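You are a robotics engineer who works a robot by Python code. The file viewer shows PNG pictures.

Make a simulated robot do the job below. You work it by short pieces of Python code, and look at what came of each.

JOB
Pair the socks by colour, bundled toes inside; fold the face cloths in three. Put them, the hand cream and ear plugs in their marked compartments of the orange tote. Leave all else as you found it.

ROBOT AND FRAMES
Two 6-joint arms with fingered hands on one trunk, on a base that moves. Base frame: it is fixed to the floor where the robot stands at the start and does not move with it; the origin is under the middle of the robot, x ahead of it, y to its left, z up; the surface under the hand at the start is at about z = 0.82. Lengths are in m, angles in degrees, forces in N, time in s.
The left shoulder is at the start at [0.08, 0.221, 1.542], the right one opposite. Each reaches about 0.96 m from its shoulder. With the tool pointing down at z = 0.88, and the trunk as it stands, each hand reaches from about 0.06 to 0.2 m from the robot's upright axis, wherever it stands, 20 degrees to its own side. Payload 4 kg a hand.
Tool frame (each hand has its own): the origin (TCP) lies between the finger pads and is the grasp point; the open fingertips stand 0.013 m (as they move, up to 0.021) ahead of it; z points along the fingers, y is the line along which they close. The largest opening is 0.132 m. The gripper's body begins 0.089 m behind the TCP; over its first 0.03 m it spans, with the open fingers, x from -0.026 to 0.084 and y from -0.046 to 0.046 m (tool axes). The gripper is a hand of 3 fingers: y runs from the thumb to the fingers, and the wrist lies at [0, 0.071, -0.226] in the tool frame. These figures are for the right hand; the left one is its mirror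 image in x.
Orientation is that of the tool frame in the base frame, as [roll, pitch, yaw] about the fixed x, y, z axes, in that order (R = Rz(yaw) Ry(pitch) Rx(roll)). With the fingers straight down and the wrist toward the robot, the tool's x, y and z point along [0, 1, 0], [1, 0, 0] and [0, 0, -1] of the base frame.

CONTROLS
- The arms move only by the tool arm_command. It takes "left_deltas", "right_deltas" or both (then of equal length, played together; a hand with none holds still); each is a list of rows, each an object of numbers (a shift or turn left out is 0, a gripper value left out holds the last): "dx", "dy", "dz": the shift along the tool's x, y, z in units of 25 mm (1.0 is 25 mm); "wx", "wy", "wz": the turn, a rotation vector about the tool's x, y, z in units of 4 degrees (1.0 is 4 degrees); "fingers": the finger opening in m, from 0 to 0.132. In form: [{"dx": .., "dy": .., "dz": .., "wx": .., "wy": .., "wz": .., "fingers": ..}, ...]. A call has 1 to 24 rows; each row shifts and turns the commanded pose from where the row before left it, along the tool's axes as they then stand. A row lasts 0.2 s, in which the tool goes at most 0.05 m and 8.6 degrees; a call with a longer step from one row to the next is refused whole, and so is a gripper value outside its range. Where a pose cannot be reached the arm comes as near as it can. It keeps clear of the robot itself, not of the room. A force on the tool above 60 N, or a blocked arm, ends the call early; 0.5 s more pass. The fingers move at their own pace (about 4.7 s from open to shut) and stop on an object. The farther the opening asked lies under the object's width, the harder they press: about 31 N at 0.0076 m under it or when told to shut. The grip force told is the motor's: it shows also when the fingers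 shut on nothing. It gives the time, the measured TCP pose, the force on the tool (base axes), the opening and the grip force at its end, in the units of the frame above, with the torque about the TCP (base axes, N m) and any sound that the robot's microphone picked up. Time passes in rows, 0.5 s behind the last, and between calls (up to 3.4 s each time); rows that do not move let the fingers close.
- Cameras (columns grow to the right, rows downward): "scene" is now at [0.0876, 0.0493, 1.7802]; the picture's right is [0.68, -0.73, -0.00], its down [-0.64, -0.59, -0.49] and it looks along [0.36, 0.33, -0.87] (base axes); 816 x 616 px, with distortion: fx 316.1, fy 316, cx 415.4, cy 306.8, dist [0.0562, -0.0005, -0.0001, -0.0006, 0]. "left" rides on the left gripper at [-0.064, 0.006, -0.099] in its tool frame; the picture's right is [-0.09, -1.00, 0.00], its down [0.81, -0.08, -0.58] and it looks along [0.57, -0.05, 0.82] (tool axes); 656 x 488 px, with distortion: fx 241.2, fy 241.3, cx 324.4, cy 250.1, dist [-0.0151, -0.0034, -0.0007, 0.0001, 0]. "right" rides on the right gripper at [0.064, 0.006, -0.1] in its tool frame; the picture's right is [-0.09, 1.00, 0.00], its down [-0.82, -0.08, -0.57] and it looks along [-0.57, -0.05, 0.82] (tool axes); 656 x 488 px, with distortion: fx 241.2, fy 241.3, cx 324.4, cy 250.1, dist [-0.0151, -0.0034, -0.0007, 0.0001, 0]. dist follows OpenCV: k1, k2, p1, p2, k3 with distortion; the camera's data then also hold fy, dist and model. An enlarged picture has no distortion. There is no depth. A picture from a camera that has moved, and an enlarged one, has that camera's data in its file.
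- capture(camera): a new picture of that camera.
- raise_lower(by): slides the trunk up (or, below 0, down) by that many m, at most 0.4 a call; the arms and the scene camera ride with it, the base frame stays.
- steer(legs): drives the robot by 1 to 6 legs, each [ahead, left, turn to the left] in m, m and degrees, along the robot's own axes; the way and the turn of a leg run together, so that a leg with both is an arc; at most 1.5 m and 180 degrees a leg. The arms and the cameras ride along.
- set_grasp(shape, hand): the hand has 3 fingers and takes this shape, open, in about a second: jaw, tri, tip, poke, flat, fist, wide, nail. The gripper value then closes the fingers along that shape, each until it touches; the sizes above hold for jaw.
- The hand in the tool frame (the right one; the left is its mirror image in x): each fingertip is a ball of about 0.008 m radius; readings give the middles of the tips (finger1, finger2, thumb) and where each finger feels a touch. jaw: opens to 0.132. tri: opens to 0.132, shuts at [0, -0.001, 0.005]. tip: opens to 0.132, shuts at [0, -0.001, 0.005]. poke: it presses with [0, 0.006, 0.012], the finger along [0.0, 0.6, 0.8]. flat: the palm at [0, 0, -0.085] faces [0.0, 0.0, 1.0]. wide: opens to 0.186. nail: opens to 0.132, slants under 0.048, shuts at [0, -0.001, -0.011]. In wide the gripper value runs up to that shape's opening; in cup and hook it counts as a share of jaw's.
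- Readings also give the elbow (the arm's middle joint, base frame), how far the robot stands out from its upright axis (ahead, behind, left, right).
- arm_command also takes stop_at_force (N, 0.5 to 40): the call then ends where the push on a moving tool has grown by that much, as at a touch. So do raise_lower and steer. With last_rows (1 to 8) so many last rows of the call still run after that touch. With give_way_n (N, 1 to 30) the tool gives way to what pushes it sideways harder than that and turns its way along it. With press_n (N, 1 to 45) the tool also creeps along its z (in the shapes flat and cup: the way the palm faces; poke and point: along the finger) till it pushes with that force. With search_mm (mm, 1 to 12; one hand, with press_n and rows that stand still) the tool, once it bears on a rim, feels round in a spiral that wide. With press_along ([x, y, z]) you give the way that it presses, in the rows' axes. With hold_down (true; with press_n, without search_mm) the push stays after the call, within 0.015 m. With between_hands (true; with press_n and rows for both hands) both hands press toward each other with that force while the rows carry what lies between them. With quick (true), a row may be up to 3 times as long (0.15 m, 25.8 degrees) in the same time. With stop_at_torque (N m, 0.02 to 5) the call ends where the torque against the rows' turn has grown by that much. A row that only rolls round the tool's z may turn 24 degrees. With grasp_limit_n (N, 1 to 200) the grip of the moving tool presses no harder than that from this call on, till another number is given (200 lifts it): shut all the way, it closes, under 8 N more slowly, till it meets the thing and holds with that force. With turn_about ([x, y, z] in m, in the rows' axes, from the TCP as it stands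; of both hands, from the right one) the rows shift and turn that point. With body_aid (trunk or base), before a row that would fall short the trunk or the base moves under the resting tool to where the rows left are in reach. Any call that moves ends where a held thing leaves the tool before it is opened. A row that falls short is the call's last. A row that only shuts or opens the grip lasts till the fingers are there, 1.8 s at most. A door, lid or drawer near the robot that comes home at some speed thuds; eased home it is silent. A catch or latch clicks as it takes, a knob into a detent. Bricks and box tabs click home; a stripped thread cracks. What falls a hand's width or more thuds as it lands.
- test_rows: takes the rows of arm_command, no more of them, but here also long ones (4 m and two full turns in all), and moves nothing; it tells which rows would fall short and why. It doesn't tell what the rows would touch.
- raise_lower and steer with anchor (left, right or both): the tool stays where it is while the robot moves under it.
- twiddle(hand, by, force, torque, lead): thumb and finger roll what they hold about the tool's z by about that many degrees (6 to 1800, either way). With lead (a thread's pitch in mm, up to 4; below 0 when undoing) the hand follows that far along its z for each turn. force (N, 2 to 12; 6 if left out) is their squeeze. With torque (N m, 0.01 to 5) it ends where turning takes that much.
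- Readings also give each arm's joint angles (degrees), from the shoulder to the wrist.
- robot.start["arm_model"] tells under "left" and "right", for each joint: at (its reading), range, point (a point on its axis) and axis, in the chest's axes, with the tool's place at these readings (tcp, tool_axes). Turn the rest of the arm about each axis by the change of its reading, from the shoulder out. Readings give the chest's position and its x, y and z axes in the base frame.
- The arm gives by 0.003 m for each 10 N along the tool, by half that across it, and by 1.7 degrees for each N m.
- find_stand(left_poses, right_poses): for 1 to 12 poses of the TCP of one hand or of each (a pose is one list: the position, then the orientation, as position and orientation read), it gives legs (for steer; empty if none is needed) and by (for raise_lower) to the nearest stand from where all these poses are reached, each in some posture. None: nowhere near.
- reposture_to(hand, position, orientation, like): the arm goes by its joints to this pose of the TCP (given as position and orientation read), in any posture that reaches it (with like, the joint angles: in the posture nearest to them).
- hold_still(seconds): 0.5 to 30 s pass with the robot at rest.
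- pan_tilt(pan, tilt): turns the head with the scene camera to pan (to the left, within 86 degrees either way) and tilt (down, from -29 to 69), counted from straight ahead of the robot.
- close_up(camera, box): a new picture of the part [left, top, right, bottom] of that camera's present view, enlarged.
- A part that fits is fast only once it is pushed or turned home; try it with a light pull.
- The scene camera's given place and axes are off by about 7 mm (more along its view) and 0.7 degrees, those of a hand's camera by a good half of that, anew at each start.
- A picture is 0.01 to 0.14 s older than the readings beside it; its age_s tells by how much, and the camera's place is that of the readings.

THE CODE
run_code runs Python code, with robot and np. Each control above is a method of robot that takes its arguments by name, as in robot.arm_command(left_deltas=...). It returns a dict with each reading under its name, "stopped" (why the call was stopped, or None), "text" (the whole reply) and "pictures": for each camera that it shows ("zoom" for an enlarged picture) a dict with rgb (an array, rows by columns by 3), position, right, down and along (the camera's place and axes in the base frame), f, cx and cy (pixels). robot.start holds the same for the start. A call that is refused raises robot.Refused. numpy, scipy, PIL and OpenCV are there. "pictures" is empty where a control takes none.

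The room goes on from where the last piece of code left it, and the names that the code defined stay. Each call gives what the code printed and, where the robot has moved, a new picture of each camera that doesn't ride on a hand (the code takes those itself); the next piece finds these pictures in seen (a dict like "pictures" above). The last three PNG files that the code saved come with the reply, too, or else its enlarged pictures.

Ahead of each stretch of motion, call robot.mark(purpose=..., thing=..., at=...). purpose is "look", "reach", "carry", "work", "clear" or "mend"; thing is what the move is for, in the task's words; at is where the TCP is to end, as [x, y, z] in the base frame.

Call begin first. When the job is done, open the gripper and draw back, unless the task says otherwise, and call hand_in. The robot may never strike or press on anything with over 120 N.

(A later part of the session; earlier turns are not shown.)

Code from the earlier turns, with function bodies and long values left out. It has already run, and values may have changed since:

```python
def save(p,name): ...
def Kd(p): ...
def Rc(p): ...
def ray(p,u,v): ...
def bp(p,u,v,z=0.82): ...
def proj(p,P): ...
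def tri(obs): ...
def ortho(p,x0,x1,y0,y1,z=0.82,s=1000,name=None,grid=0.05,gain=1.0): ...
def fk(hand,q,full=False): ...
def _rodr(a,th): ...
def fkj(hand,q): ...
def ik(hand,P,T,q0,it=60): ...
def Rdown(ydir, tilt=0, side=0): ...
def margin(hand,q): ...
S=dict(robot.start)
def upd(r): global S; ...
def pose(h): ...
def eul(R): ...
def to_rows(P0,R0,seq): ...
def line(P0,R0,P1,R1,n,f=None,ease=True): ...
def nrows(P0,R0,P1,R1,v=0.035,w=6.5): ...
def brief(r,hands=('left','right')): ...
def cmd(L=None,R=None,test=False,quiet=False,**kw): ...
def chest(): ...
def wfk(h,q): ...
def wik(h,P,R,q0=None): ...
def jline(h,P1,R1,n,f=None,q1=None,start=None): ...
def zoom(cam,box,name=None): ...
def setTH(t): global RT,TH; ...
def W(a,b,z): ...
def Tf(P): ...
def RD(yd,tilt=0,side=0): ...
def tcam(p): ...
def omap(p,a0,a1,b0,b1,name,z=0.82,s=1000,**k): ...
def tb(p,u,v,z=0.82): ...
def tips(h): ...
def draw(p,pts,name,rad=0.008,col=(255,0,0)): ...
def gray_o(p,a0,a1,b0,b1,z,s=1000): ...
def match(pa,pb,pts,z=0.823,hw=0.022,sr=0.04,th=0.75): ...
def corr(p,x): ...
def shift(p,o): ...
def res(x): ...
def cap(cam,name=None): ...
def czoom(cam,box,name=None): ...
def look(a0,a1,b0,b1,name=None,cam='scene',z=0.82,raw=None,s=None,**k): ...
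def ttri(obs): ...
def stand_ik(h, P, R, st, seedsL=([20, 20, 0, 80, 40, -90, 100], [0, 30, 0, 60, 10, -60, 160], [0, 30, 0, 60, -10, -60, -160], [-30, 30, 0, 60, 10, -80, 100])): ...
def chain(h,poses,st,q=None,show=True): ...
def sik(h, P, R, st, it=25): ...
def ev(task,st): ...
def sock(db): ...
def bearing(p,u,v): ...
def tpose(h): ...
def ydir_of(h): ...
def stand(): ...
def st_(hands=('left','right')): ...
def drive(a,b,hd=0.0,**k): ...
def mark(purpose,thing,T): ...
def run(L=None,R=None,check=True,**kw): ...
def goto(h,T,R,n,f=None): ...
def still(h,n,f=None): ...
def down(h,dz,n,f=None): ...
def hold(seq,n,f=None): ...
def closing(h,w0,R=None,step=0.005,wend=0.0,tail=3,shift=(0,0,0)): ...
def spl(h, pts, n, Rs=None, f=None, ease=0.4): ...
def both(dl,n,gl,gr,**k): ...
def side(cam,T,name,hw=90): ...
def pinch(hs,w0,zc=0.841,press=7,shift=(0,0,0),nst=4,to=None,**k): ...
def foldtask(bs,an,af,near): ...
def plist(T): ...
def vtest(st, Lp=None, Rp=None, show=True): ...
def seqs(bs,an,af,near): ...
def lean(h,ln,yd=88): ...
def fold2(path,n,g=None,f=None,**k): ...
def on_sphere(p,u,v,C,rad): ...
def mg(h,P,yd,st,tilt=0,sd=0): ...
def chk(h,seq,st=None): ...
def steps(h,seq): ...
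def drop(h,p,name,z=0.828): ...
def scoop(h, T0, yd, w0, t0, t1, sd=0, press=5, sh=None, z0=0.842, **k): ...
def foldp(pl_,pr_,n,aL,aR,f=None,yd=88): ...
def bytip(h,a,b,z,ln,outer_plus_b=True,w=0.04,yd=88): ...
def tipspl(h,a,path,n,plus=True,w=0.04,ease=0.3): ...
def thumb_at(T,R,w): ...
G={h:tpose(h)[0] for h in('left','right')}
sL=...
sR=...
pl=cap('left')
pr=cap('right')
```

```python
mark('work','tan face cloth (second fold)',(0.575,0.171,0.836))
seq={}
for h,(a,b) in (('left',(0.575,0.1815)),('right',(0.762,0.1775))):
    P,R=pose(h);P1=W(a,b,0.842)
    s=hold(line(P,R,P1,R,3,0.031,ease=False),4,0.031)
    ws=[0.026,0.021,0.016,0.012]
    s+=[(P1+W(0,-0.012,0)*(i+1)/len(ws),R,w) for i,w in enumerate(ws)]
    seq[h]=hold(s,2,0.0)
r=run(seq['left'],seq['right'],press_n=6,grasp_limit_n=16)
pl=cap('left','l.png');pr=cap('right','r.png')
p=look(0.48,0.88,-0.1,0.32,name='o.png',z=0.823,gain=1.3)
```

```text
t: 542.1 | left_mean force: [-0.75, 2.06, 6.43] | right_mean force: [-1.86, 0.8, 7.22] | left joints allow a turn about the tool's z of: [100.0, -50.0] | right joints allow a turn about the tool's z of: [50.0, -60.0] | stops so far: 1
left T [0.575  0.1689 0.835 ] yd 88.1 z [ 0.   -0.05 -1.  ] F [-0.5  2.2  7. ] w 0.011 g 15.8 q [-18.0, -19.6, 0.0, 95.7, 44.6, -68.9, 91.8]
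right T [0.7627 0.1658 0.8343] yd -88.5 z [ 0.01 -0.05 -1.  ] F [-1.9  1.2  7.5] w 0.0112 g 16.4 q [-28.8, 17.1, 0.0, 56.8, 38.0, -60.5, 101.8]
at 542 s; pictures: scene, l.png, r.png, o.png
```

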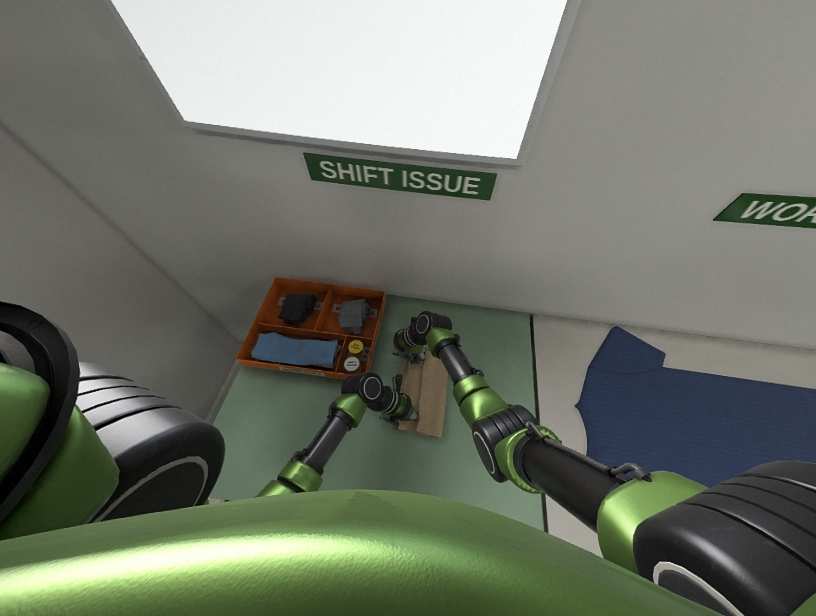

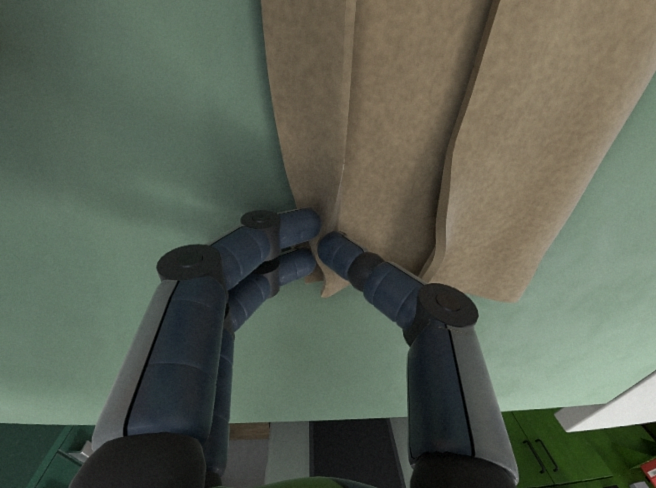

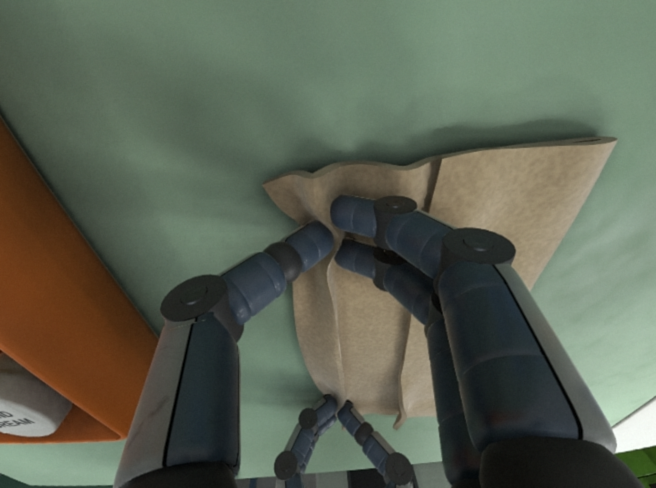

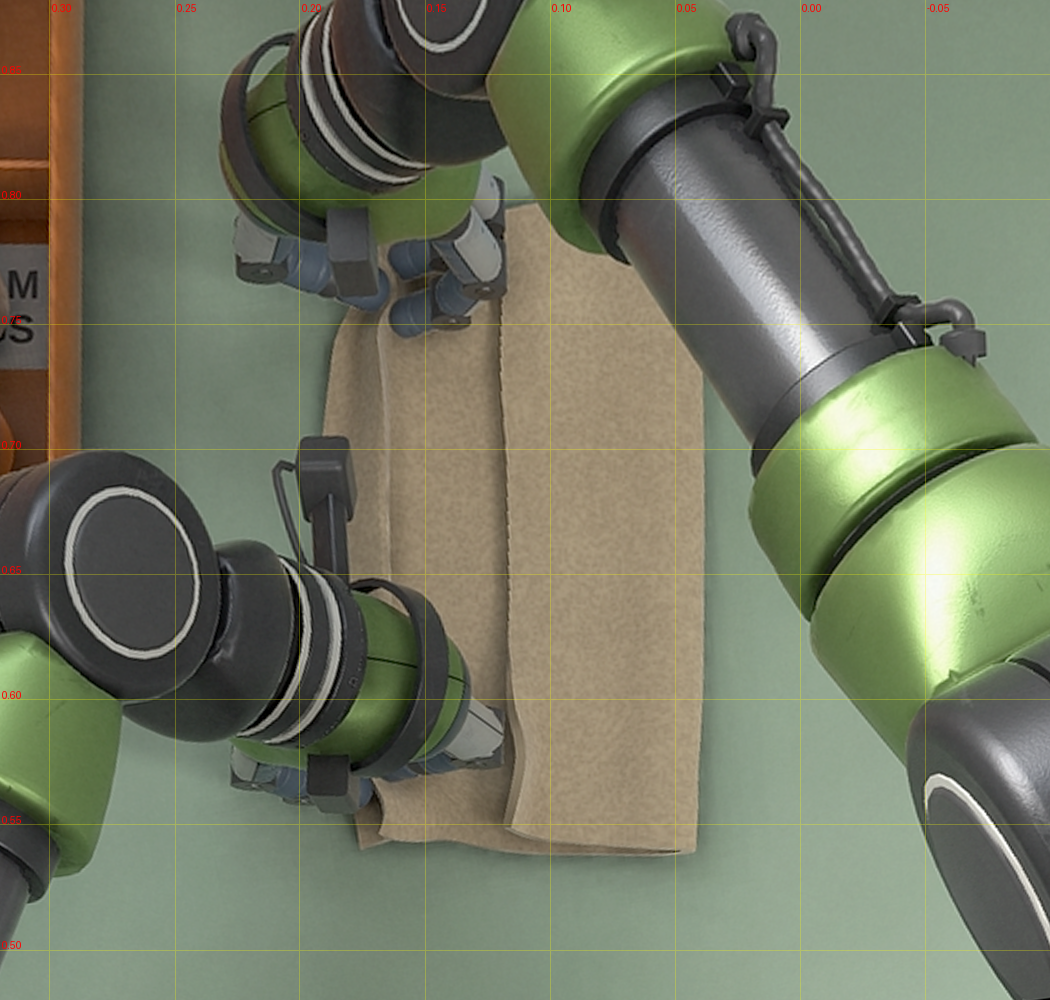

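```python
mark('work','tan face cloth (second fold)',(0.575,0.086,0.864))
sL,sR=foldp([(0.160,0.862,4),(0.13,0.886,18),(0.089,0.884,30),(0.084,0.872,35),(0.085,0.866,35)],
            [(0.157,0.862,4),(0.126,0.886,18),(0.084,0.884,30),(0.079,0.872,35),(0.080,0.866,35)],15,0.575,0.7625)
print(chk('left',sL),chk('right',sR),steps('left',sL),steps('right',sR))
r=run(sL,sR)
pl=cap('left','l.png');pr=cap('right','r.png')
p=look(0.48,0.88,-0.1,0.32,name='o.png',z=0.823,gain=1.3)
```

```text
[46, 46, 45, 45, 44, 43, 41, 40, 39, 37, 35, 32, 31, 30, 30] [54, 52, 50, 49, 47, 45, 43, 41, 39, 37, 35, 33, 31, 30, 31] (np.float64(0.011), np.float64(3.7)) (np.float64(0.012), np.float64(3.7))
t: 546.2 | left joints allow a turn about the tool's z of: [70.0, -20.0] | right joints allow a turn about the tool's z of: [80.0, -140.0] | stops so far: 1
left T [0.5749 0.0844 0.8628] yd 87.7 z [ 0.01  0.57 -0.82] F [ 0.3 -0.8 -0.4] w 0.0077 g 16.0 q [-55.1, 0.8, 0.0, 82.3, 3.2, -79.4, 142.5]
right T [0.7625 0.0784 0.8639] yd -88.2 z [-0.03  0.57 -0.82] F [ 0.7 -0.6  0. ] w 0.0066 g 15.9 q [-1.5, 12.1, 0.0, 53.9, 75.8, -84.5, 67.1]
at 546 s; pictures: scene, l.png, r.png, o.png
```

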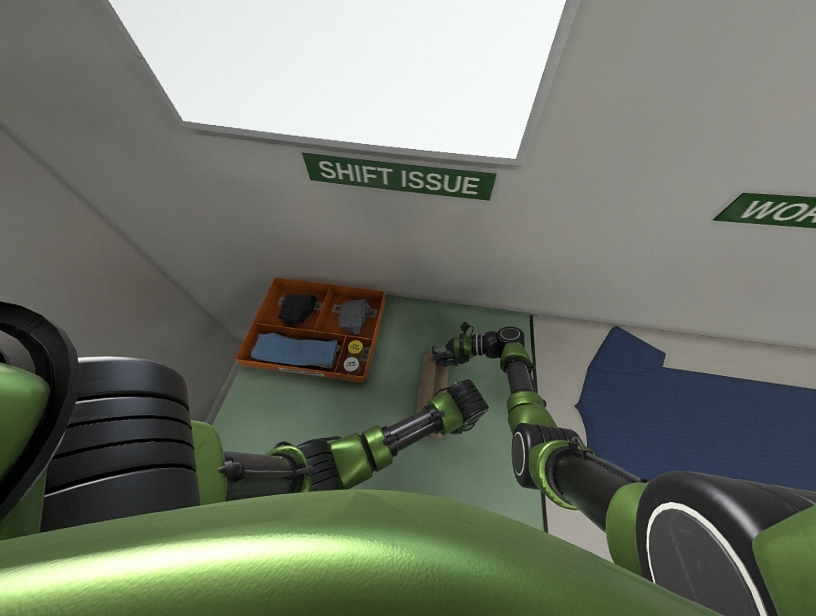

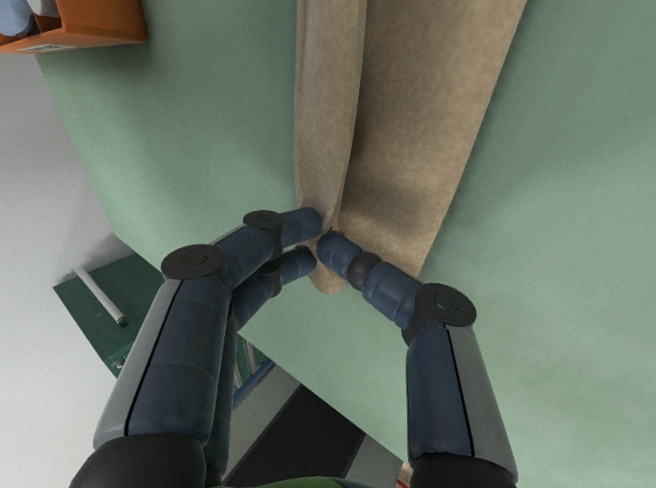

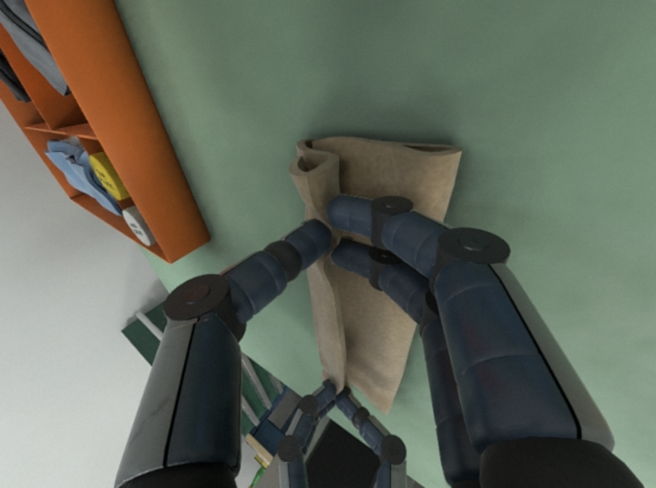

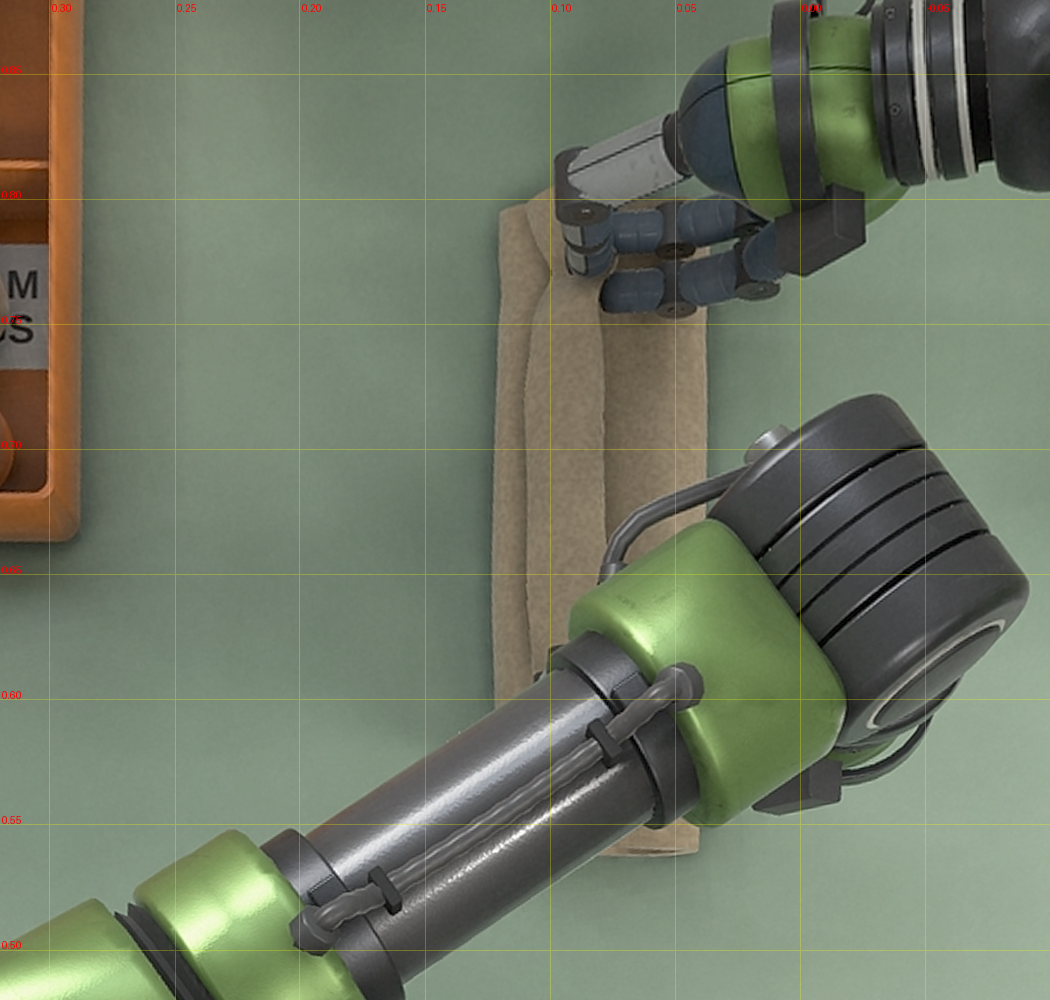

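```python
mark('work','tan face cloth (second fold)',(0.575,0.062,0.862))
sL=spl('left',[(0.575,0.062,0.862)],6,Rs=lean('left',22),f=0.036,ease=0.2)
sR=spl('right',[(0.7625,0.057,0.862)],6,Rs=lean('right',22),f=0.036,ease=0.2)
r=run(sL,sR,grasp_limit_n=200)
pl=cap('left','l.png');pr=cap('right','r.png')
p=look(0.48,0.88,-0.1,0.32,name='o.png',z=0.823,gain=1.3)
```

```text
t: 548.0 | left joints allow a turn about the tool's z of: [80.0, -20.0] | right joints allow a turn about the tool's z of: [80.0, -160.0] | stops so far: 1
left T [0.5754 0.0626 0.8619] yd 87.9 z [ 0.02  0.38 -0.93] F [ 0.2 -0.4 -0.9] w 0.0378 g 0.0 q [-52.1, -3.3, 0.0, 88.4, 11.9, -71.4, 137.5]
right T [0.7626 0.0577 0.8621] yd -87.8 z [-0.01  0.37 -0.93] F [ 0.6  0.4 -0.5] w 0.0357 g 0.0 q [-3.7, 8.6, 0.0, 65.4, 63.3, -81.1, 76.3]
at 548 s; pictures: scene, l.png, r.png, o.png
```

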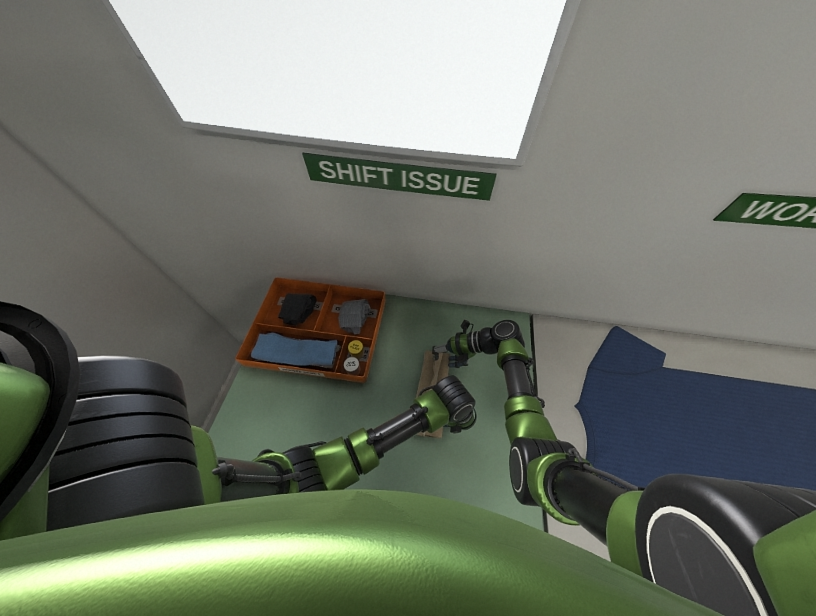

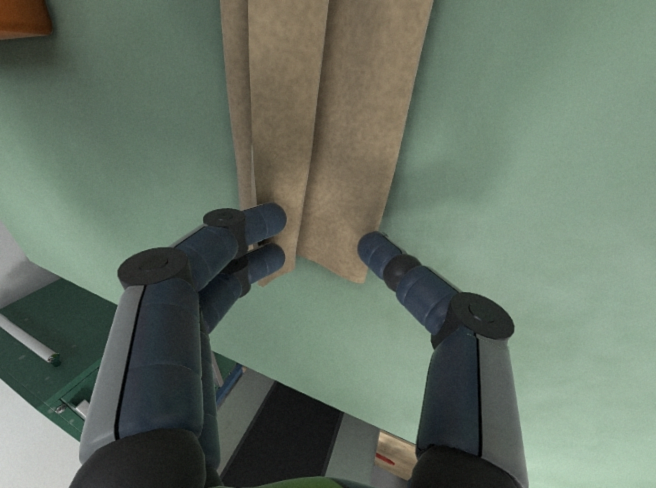

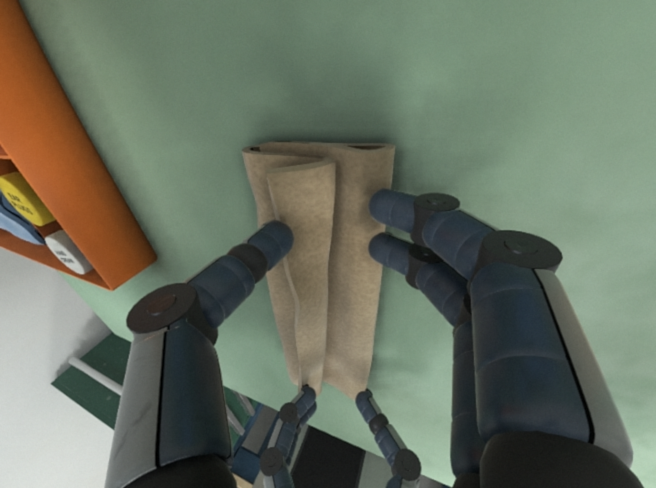

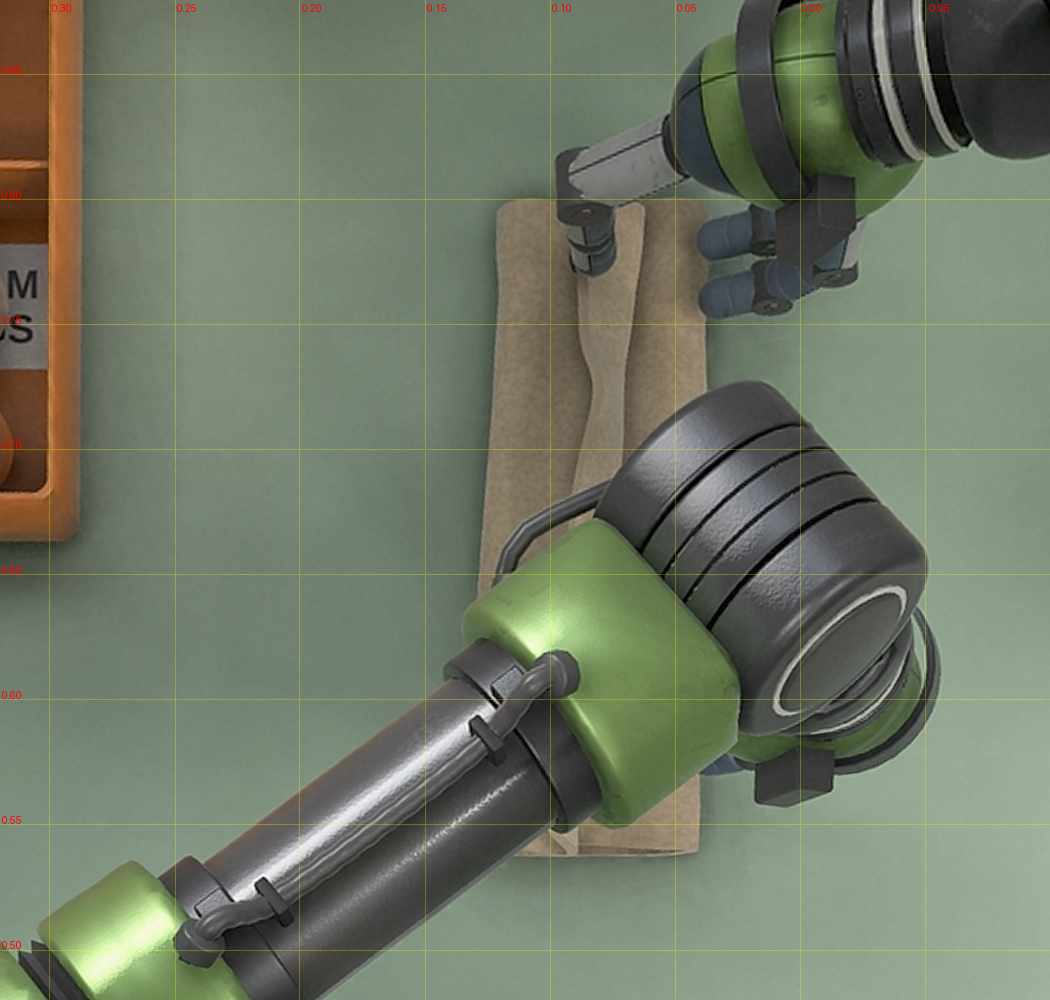

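```python
mark('work','tan face cloth (lay the edge over)',(0.575,0.07,0.866))
sL=spl('left',[(0.575,0.069,0.867)],9,Rs=lean('left',4),f=0.088,ease=0.2)
sR=spl('right',[(0.7625,0.061,0.867)],9,Rs=lean('right',4),f=0.084,ease=0.2)
r=run(sL,sR)
pl=cap('left','l.png');pr=cap('right','r.png')
p=look(0.48,0.88,-0.1,0.32,name='o.png',z=0.823,gain=1.3)
```

```text
t: 550.7 | left joints allow a turn about the tool's z of: [90.0, -30.0] | right joints allow a turn about the tool's z of: [60.0, -280.0] | stops so far: 1
left T [0.5744 0.069  0.867 ] yd 87.8 z [ 0.    0.07 -1.  ] F [-0.  -0.1 -1.2] w 0.0866 g 0.0 q [-42.1, -12.0, 0.0, 96.6, 30.5, -63.2, 121.0]
right T [0.7628 0.0617 0.8666] yd -88.1 z [ 0.    0.07 -1.  ] F [ 0.4 -0.4 -0.4] w 0.0846 g 0.0 q [-12.9, 7.3, 0.0, 74.3, 44.7, -76.0, 91.9]
at 551 s; pictures: scene, l.png, r.png, o.png
```

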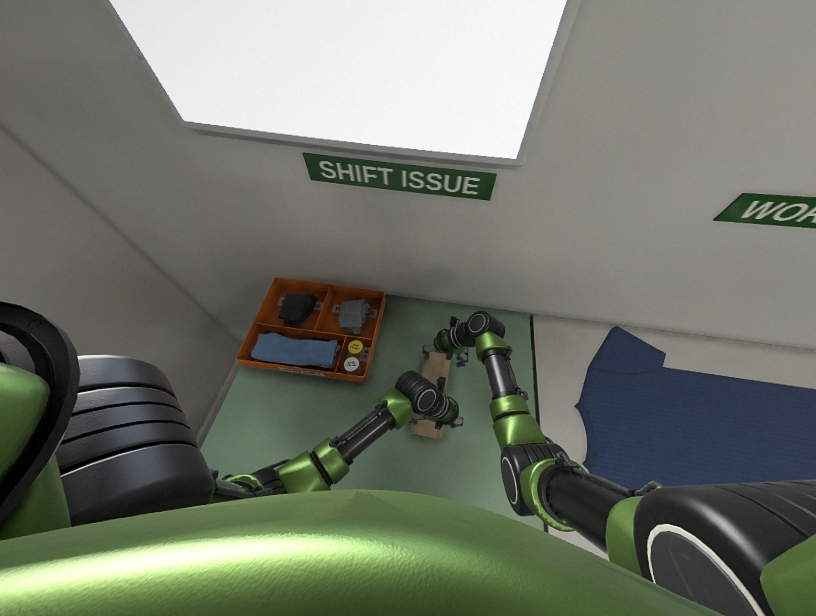

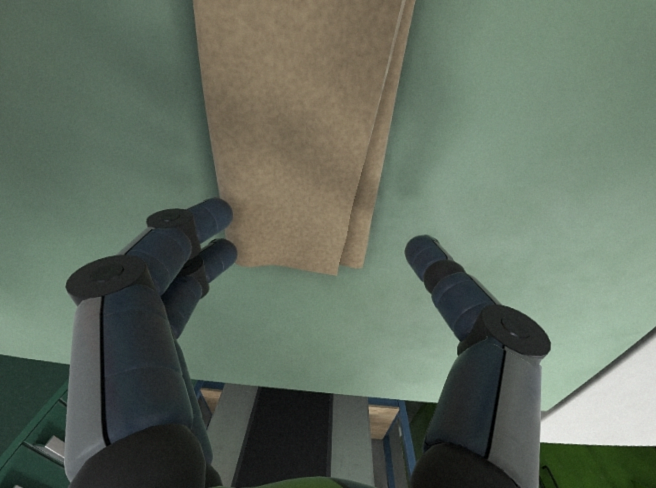

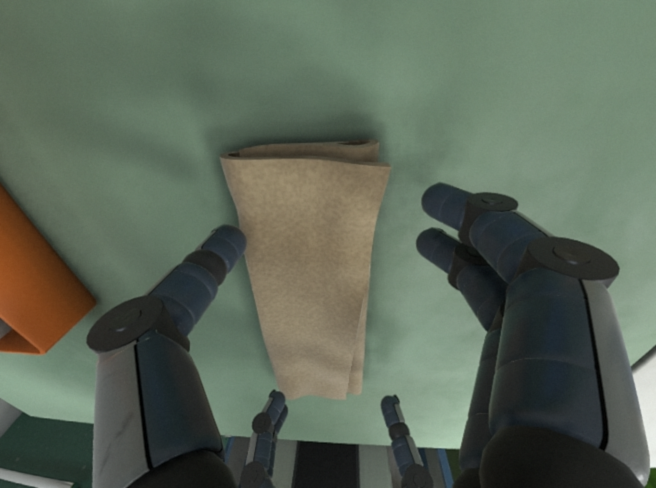

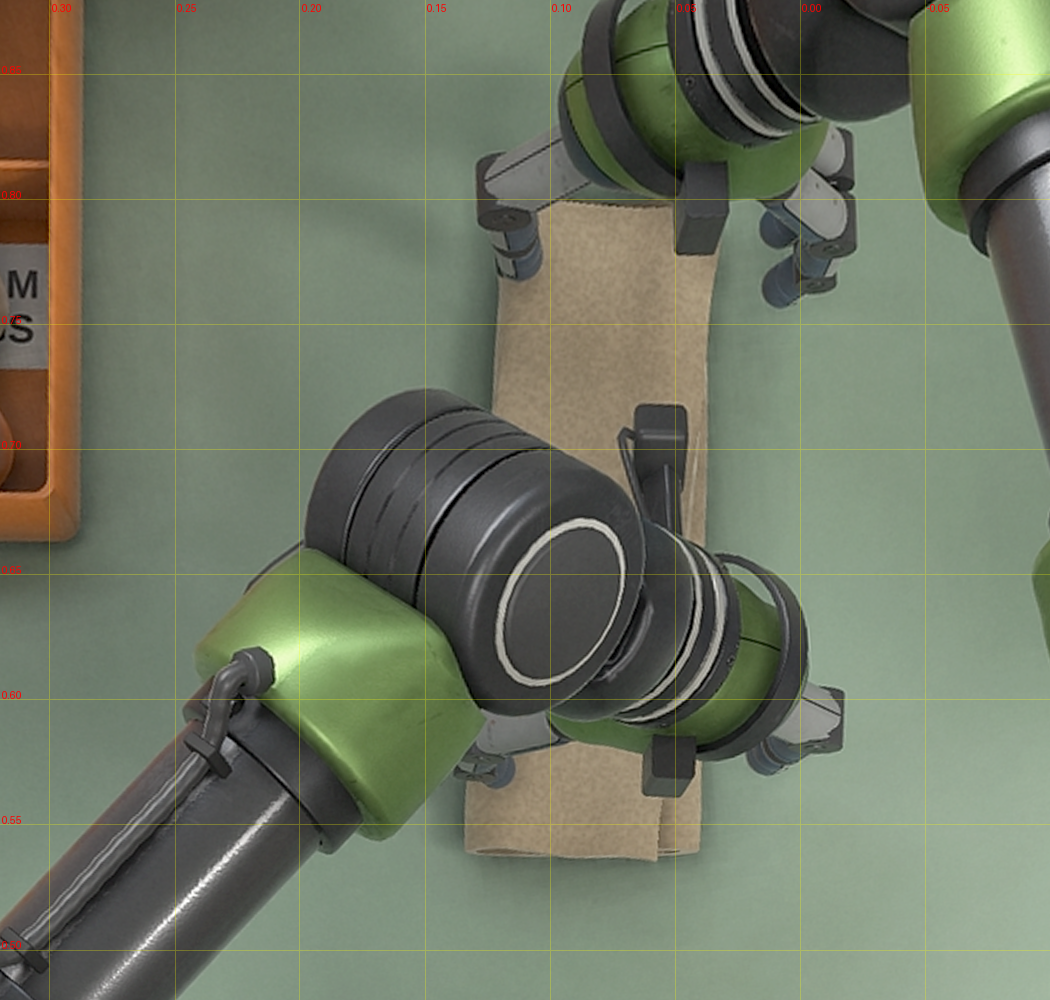

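```python
mark('reach','tan face cloth (folded strip)',(0.575,0.086,0.8345))
sL=spl('left',[(0.575,0.083,0.866),(0.575,0.0865,0.858)],7,Rs=RD(88,0),f=0.118)
sL+=line(sL[-1][0],sL[-1][1],W(0.575,0.0865,0.8345),RD(88,0),5,0.118)
sR=spl('right',[(0.763,0.05,0.91),(0.73,-0.06,0.975),(0.66,-0.17,0.99)],12,Rs=RD(-108,0,2),f=0.1)
print(chk('left',sL),chk('right',sR),steps('right',sR))
r=run(sL,sR,grasp_limit_n=200)
pl=cap('left','l.png')
p=look(0.48,0.88,-0.1,0.32,name='o.png',z=0.83,gain=1.3)
p2=look(0.64,0.84,0.33,0.70,name='o2.png',z=0.86)
```

```text
[51, 50, 50, 50, 50, 50, 51, 52, 52, 52, 53, 53] [37, 35, 33, 30, 27, 23, 21, 19, 17, 15, 14, 13] (np.float64(0.034), np.float64(2.0))
t: 553.6 | left joints allow a turn about the tool's z of: [110.0, -40.0] | right joints allow a turn about the tool's z of: [70.0, -20.0] | stops so far: 1
left T [0.5752 0.0863 0.8343] yd 88.2 z [ 0.01  0.01 -1.  ] F [-0.1 -0.4 -1.2] w 0.1166 g 0.1 q [-37.1, -13.5, 0.0, 91.6, 37.6, -58.5, 110.5]
right T [ 0.6604 -0.17    0.991 ] yd -107.7 z [ 0.03 -0.01 -1.  ] F [ 0.3  0.2 -0.4] w 0.1005 g 0.0 q [22.8, -12.2, 0.0, 116.9, 41.1, -102.9, 94.4]
at 554 s; pictures: scene, l.png, o.png, o2.png
```

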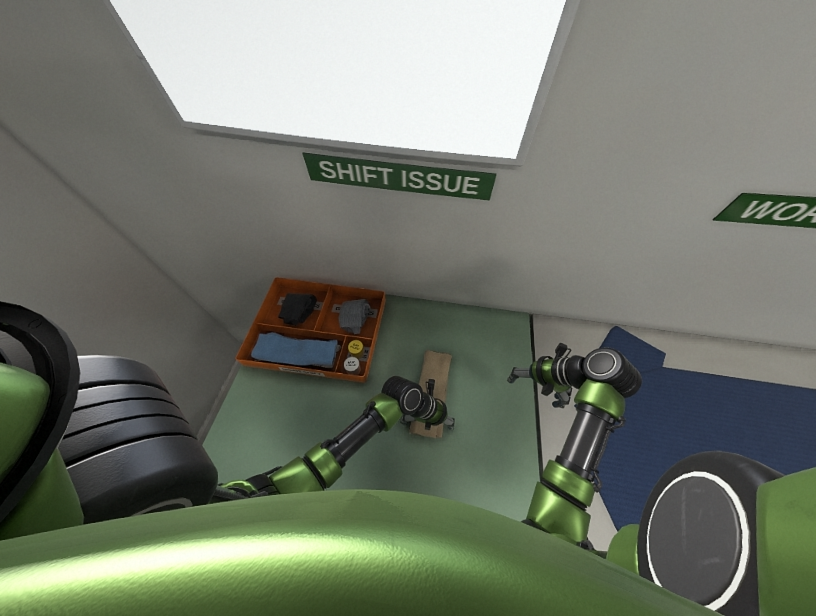

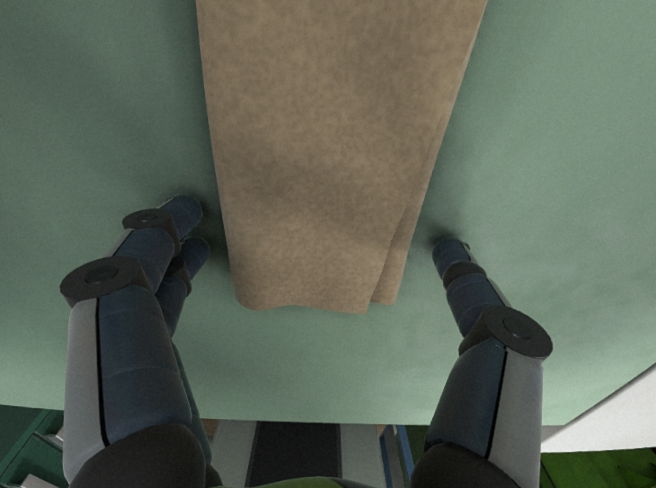

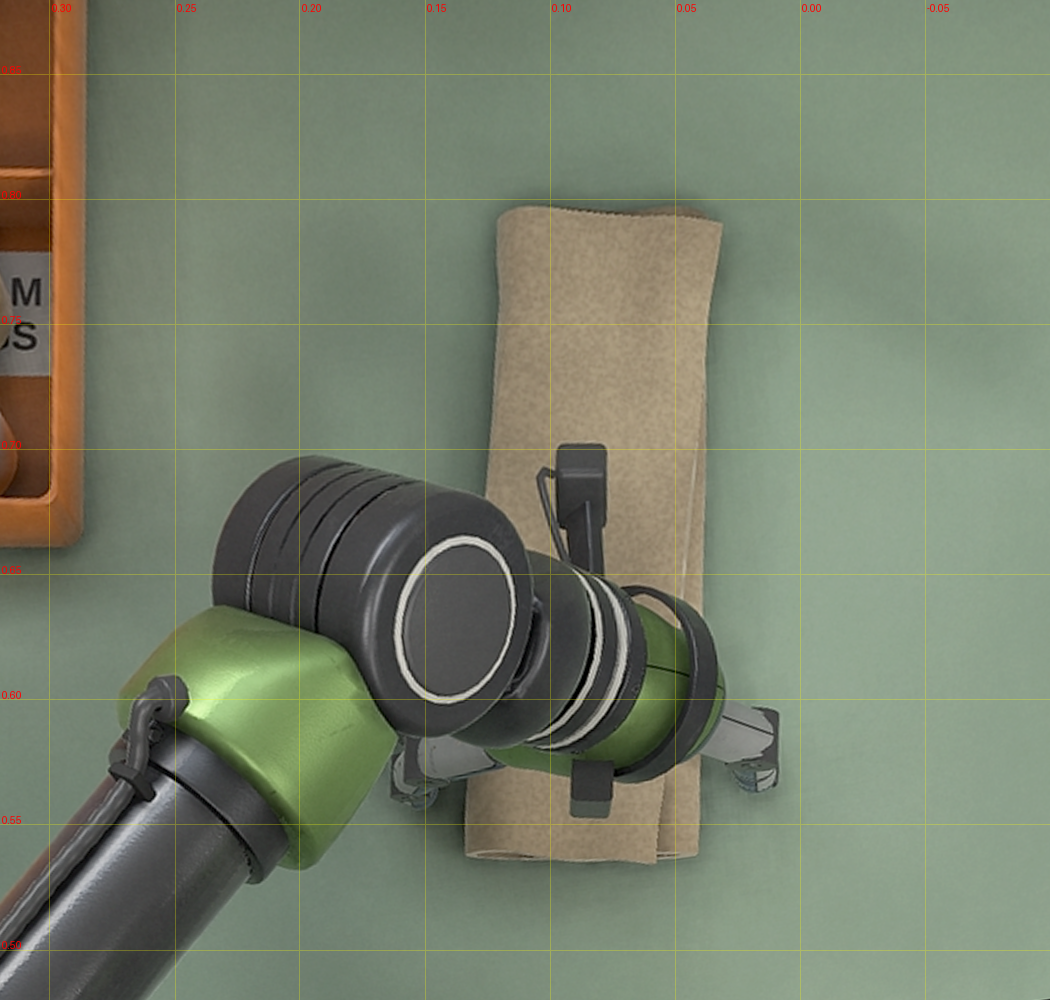

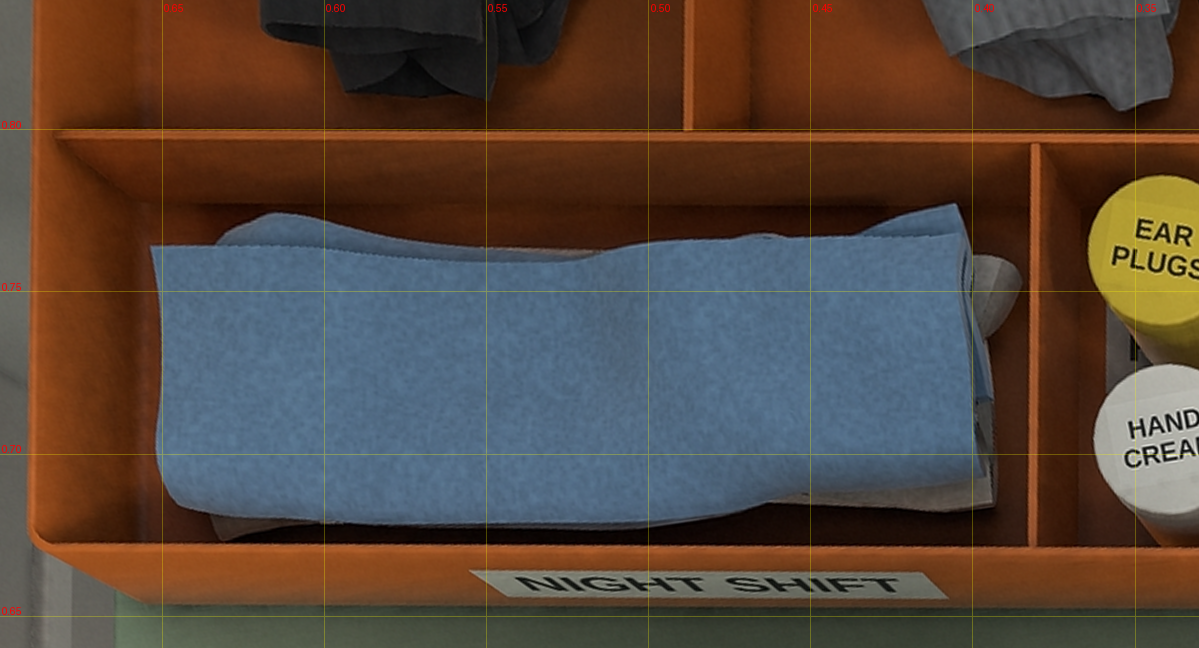

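```python
r=run(still('left',3,0.0),None,grasp_limit_n=12)
pl=cap('left','l0.png')
assert S['left_width']>0.005
mark('carry','tan face cloth',(0.727,0.57,1.115))
s=spl('left',[(0.585,0.087,0.88),(0.62,0.09,0.98),(0.655,0.13,1.085),(0.675,0.23,1.14),(0.695,0.37,1.15),(0.717,0.50,1.14),(0.726,0.57,1.115)],28,
      Rs=[RD(88),RD(91),RD(102),RD(121),RD(147),RD(171),RD(181,-2)],ease=0.6)
print(chk('left',s),steps('left',s))
r=run(s[:9],None)
assert S['left_width']>0.004 and not r['stopped']
r=run(s[9:],None)
pl=cap('left','l.png')
p=look(0.62,0.86,0.38,0.74,z=0.89,raw='raw.png')
```

```text
t: 559.0 | left_mean force: [-0.09, 0.11, 0.45] | right_mean force: [0.39, 0.85, -0.2] | left joints allow a turn about the tool's z of: [110.0, -40.0] | stops so far: 1
left T [0.5752 0.0863 0.8348] yd 88.1 z [ 0.01  0.01 -1.  ] F [-0.2  0.5  0.7] w 0.016 g 12.1 q [-37.1, -13.5, 0.0, 91.7, 37.6, -58.6, 110.5]
[52, 51, 48, 44, 41, 38, 35, 31, 27, 24, 20, 17, 13, 11, 10, 9, 9, 10, 11, 12, 13, 15, 16, 18, 20, 22, 23, 23] (np.float64(0.036), np.float64(6.2))
t: 561.4 | left joints allow a turn about the tool's z of: [40.0, -40.0] | stops so far: 1
left T [0.638  0.1014 1.0271] yd 95.6 z [-0. -0. -1.] F [-0.2 -0.1 -1.7] w 0.0155 g 11.7 q [-28.6, -8.7, 0.0, 119.8, 32.5, -86.5, 129.4]
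t: 566.5 | left joints allow a turn about the tool's z of: [50.0, -20.0] | stops so far: 1
left T [0.7243 0.5712 1.1151] yd -178.8 z [ 0.03  0.   -1.  ] F [-0.1 -0.8 -1.3] w 0.0136 g 12.1 q [40.4, 6.2, 0.0, 119.0, 25.1, -90.2, 148.8]
at 567 s; pictures: scene, l0.png, l.png, raw.png
```

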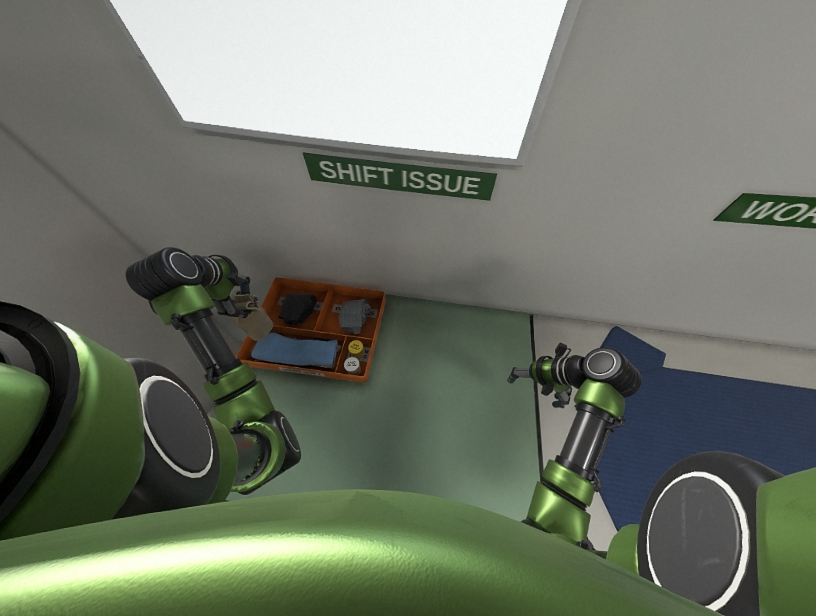

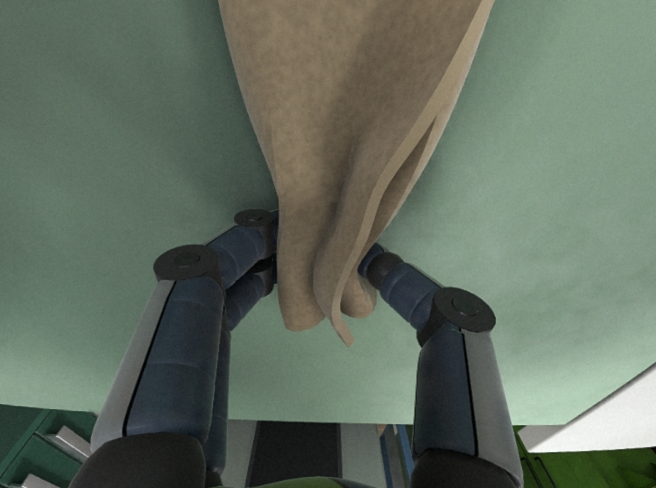

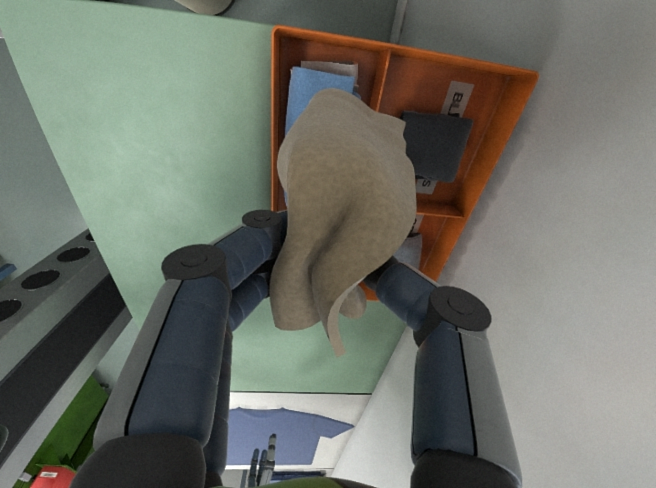

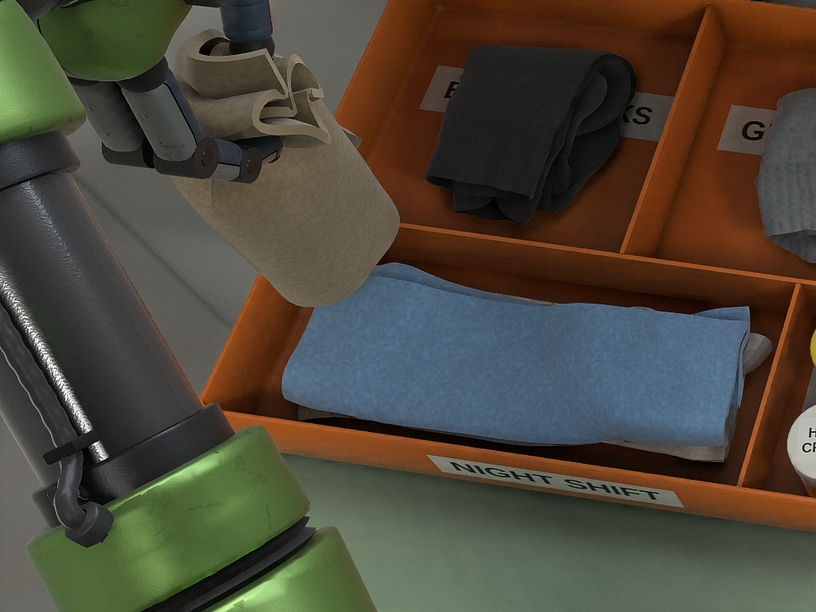

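```python
q=czoom('left',[260,50,440,185],'lz.png')
print('near',ttri([(pl,318,94),(p,300,303)]),'free corner',ttri([(pl,405,121),(p,362,140)]))
print('blue left near',ttri([(pl,291,68),(p,284,392)]))
for z in (0.905,0.92,0.935): print(z,tb(p,300,303,z).round(3),tb(p,345,298,z).round(3),tb(p,400,220,z).round(3),'|',tb(pl,330,89,z).round(3),tb(pl,405,121,z).round(3))
```

```text
near (array([0.7198, 0.6276, 0.9137]), array([0., 0.])) free corner (array([0.808 , 0.6158, 0.9433]), array([0.0003, 0.0003]))
blue left near (array([0.6875, 0.6473, 0.8589]), array([0.0006, 0.0006]))
0.905 [0.723 0.633 0.905] [0.73  0.61  0.905] [0.781 0.598 0.905] | [0.732 0.633 0.905] [0.822 0.612 0.905]
0.92 [0.717 0.624 0.92 ] [0.724 0.601 0.92 ] [0.774 0.59  0.92 ] | [0.731 0.633 0.92 ] [0.817 0.614 0.92 ]
0.935 [0.711 0.615 0.935] [0.718 0.593 0.935] [0.767 0.581 0.935] | [0.73  0.634 0.935] [0.811 0.615 0.935]
at 567 s; pictures: lz.png
```

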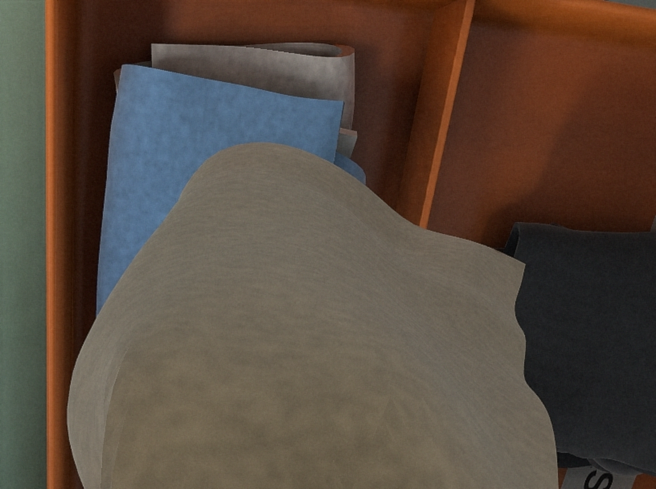

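```python
mark('carry','tan face cloth',(0.716,0.607,1.082))
s=spl('left',[(0.716,0.607,1.082)],6,Rs=RD(184,8))
print(chk('left',s),steps('left',s))
r=run(s,None)
pl=cap('left','l.png')
p=look(0.62,0.86,0.38,0.74,z=0.89,raw='raw.png')
```

```text
[23, 23, 24, 23, 23, 23] (np.float64(0.01), np.float64(2.0))
t: 568.3 | left joints allow a turn about the tool's z of: [40.0, -20.0] | stops so far: 1
left T [0.716  0.606  1.0827] yd -176.1 z [-0.14 -0.01 -0.99] F [ 0.2 -1.  -1.1] w 0.0138 g 12.4 q [41.2, 11.0, 0.0, 108.6, 19.0, -92.8, 148.2]
at 569 s; pictures: scene, l.png, raw.png
```

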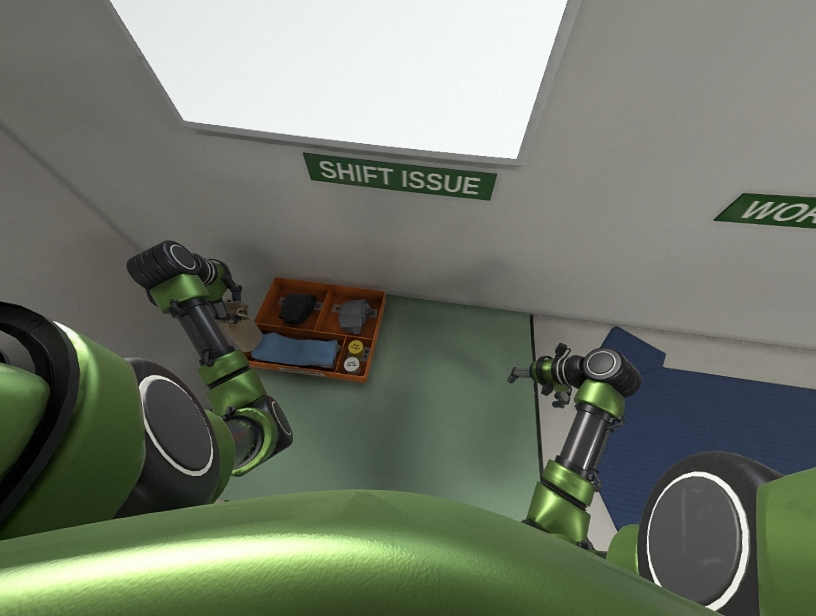

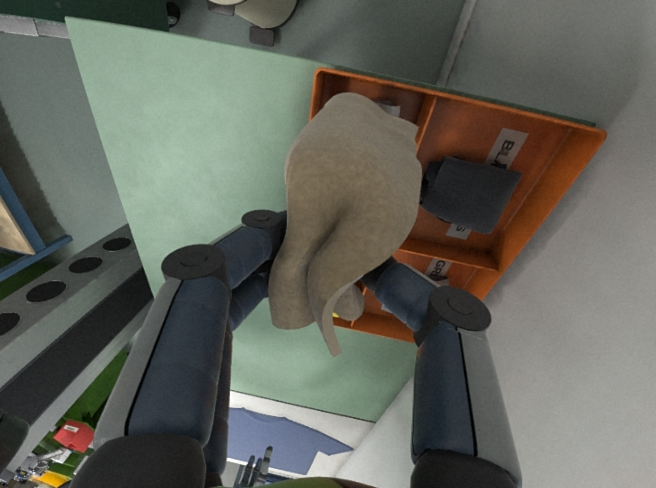

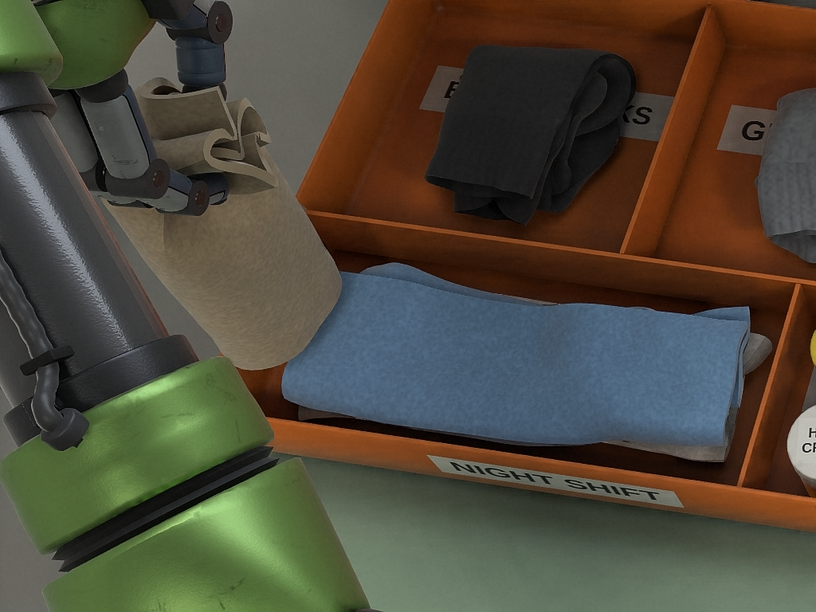

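```python
print('near',ttri([(pl,334,97),(p,240,367)]))
for z in (0.88,0.89,0.90,0.91): print(z,tb(p,240,367,z).round(3),tb(p,290,360,z).round(3),tb(p,342,280,z).round(3),'|',tb(pl,345,93,z).round(3),tb(pl,418,127,z).round(3))
```

```text
near (array([0.6904, 0.6603, 0.8857]), array([0.0012, 0.0012]))
0.88 [0.691 0.664 0.88 ] [0.699 0.639 0.88 ] [0.75 0.63 0.88] | [0.702 0.665 0.88 ] [0.786 0.647 0.88 ]
0.89 [0.688 0.658 0.89 ] [0.696 0.633 0.89 ] [0.746 0.624 0.89 ] | [0.702 0.665 0.89 ] [0.784 0.648 0.89 ]
0.9 [0.684 0.652 0.9  ] [0.692 0.628 0.9  ] [0.742 0.618 0.9  ] | [0.703 0.665 0.9  ] [0.781 0.649 0.9  ]
0.91 [0.681 0.646 0.91 ] [0.689 0.622 0.91 ] [0.738 0.613 0.91 ] | [0.703 0.666 0.91 ] [0.779 0.65  0.91 ]
at 569 s; pictures: none, as the robot has not moved
```

```python
mark('carry','tan face cloth',(0.731,0.455,0.90))
s=spl('left',[(0.717,0.606,1.06),(0.719,0.577,1.034),(0.725,0.517,0.962),(0.731,0.456,0.90)],20,
      Rs=[RD(184,8),RD(184,7),RD(182,4,2),RD(180,0,4)],ease=0.3)
print(chk('left',s),steps('left',s))
r=run(s[:10],None)
p=look(0.62,0.86,0.38,0.74,z=0.89,raw='raw0.png');pl=cap('left','l0.png')
```

```text
[24, 25, 25, 25, 24, 23, 23, 23, 23, 23, 23, 23, 23, 24, 24, 24, 24, 24, 24, 24] (np.float64(0.014), np.float64(0.7))
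t: 571.6 | left joints allow a turn about the tool's z of: [70.0, -20.0] | stops so far: 1
left T [0.7227 0.5393 0.988 ] yd -177.2 z [-0.09 -0.03 -1.  ] F [-0.1 -0.8 -0.6] w 0.0136 g 11.8 q [34.6, 1.0, 0.0, 104.1, 18.9, -75.7, 148.7]
at 572 s; pictures: scene, raw0.png, l0.png
```

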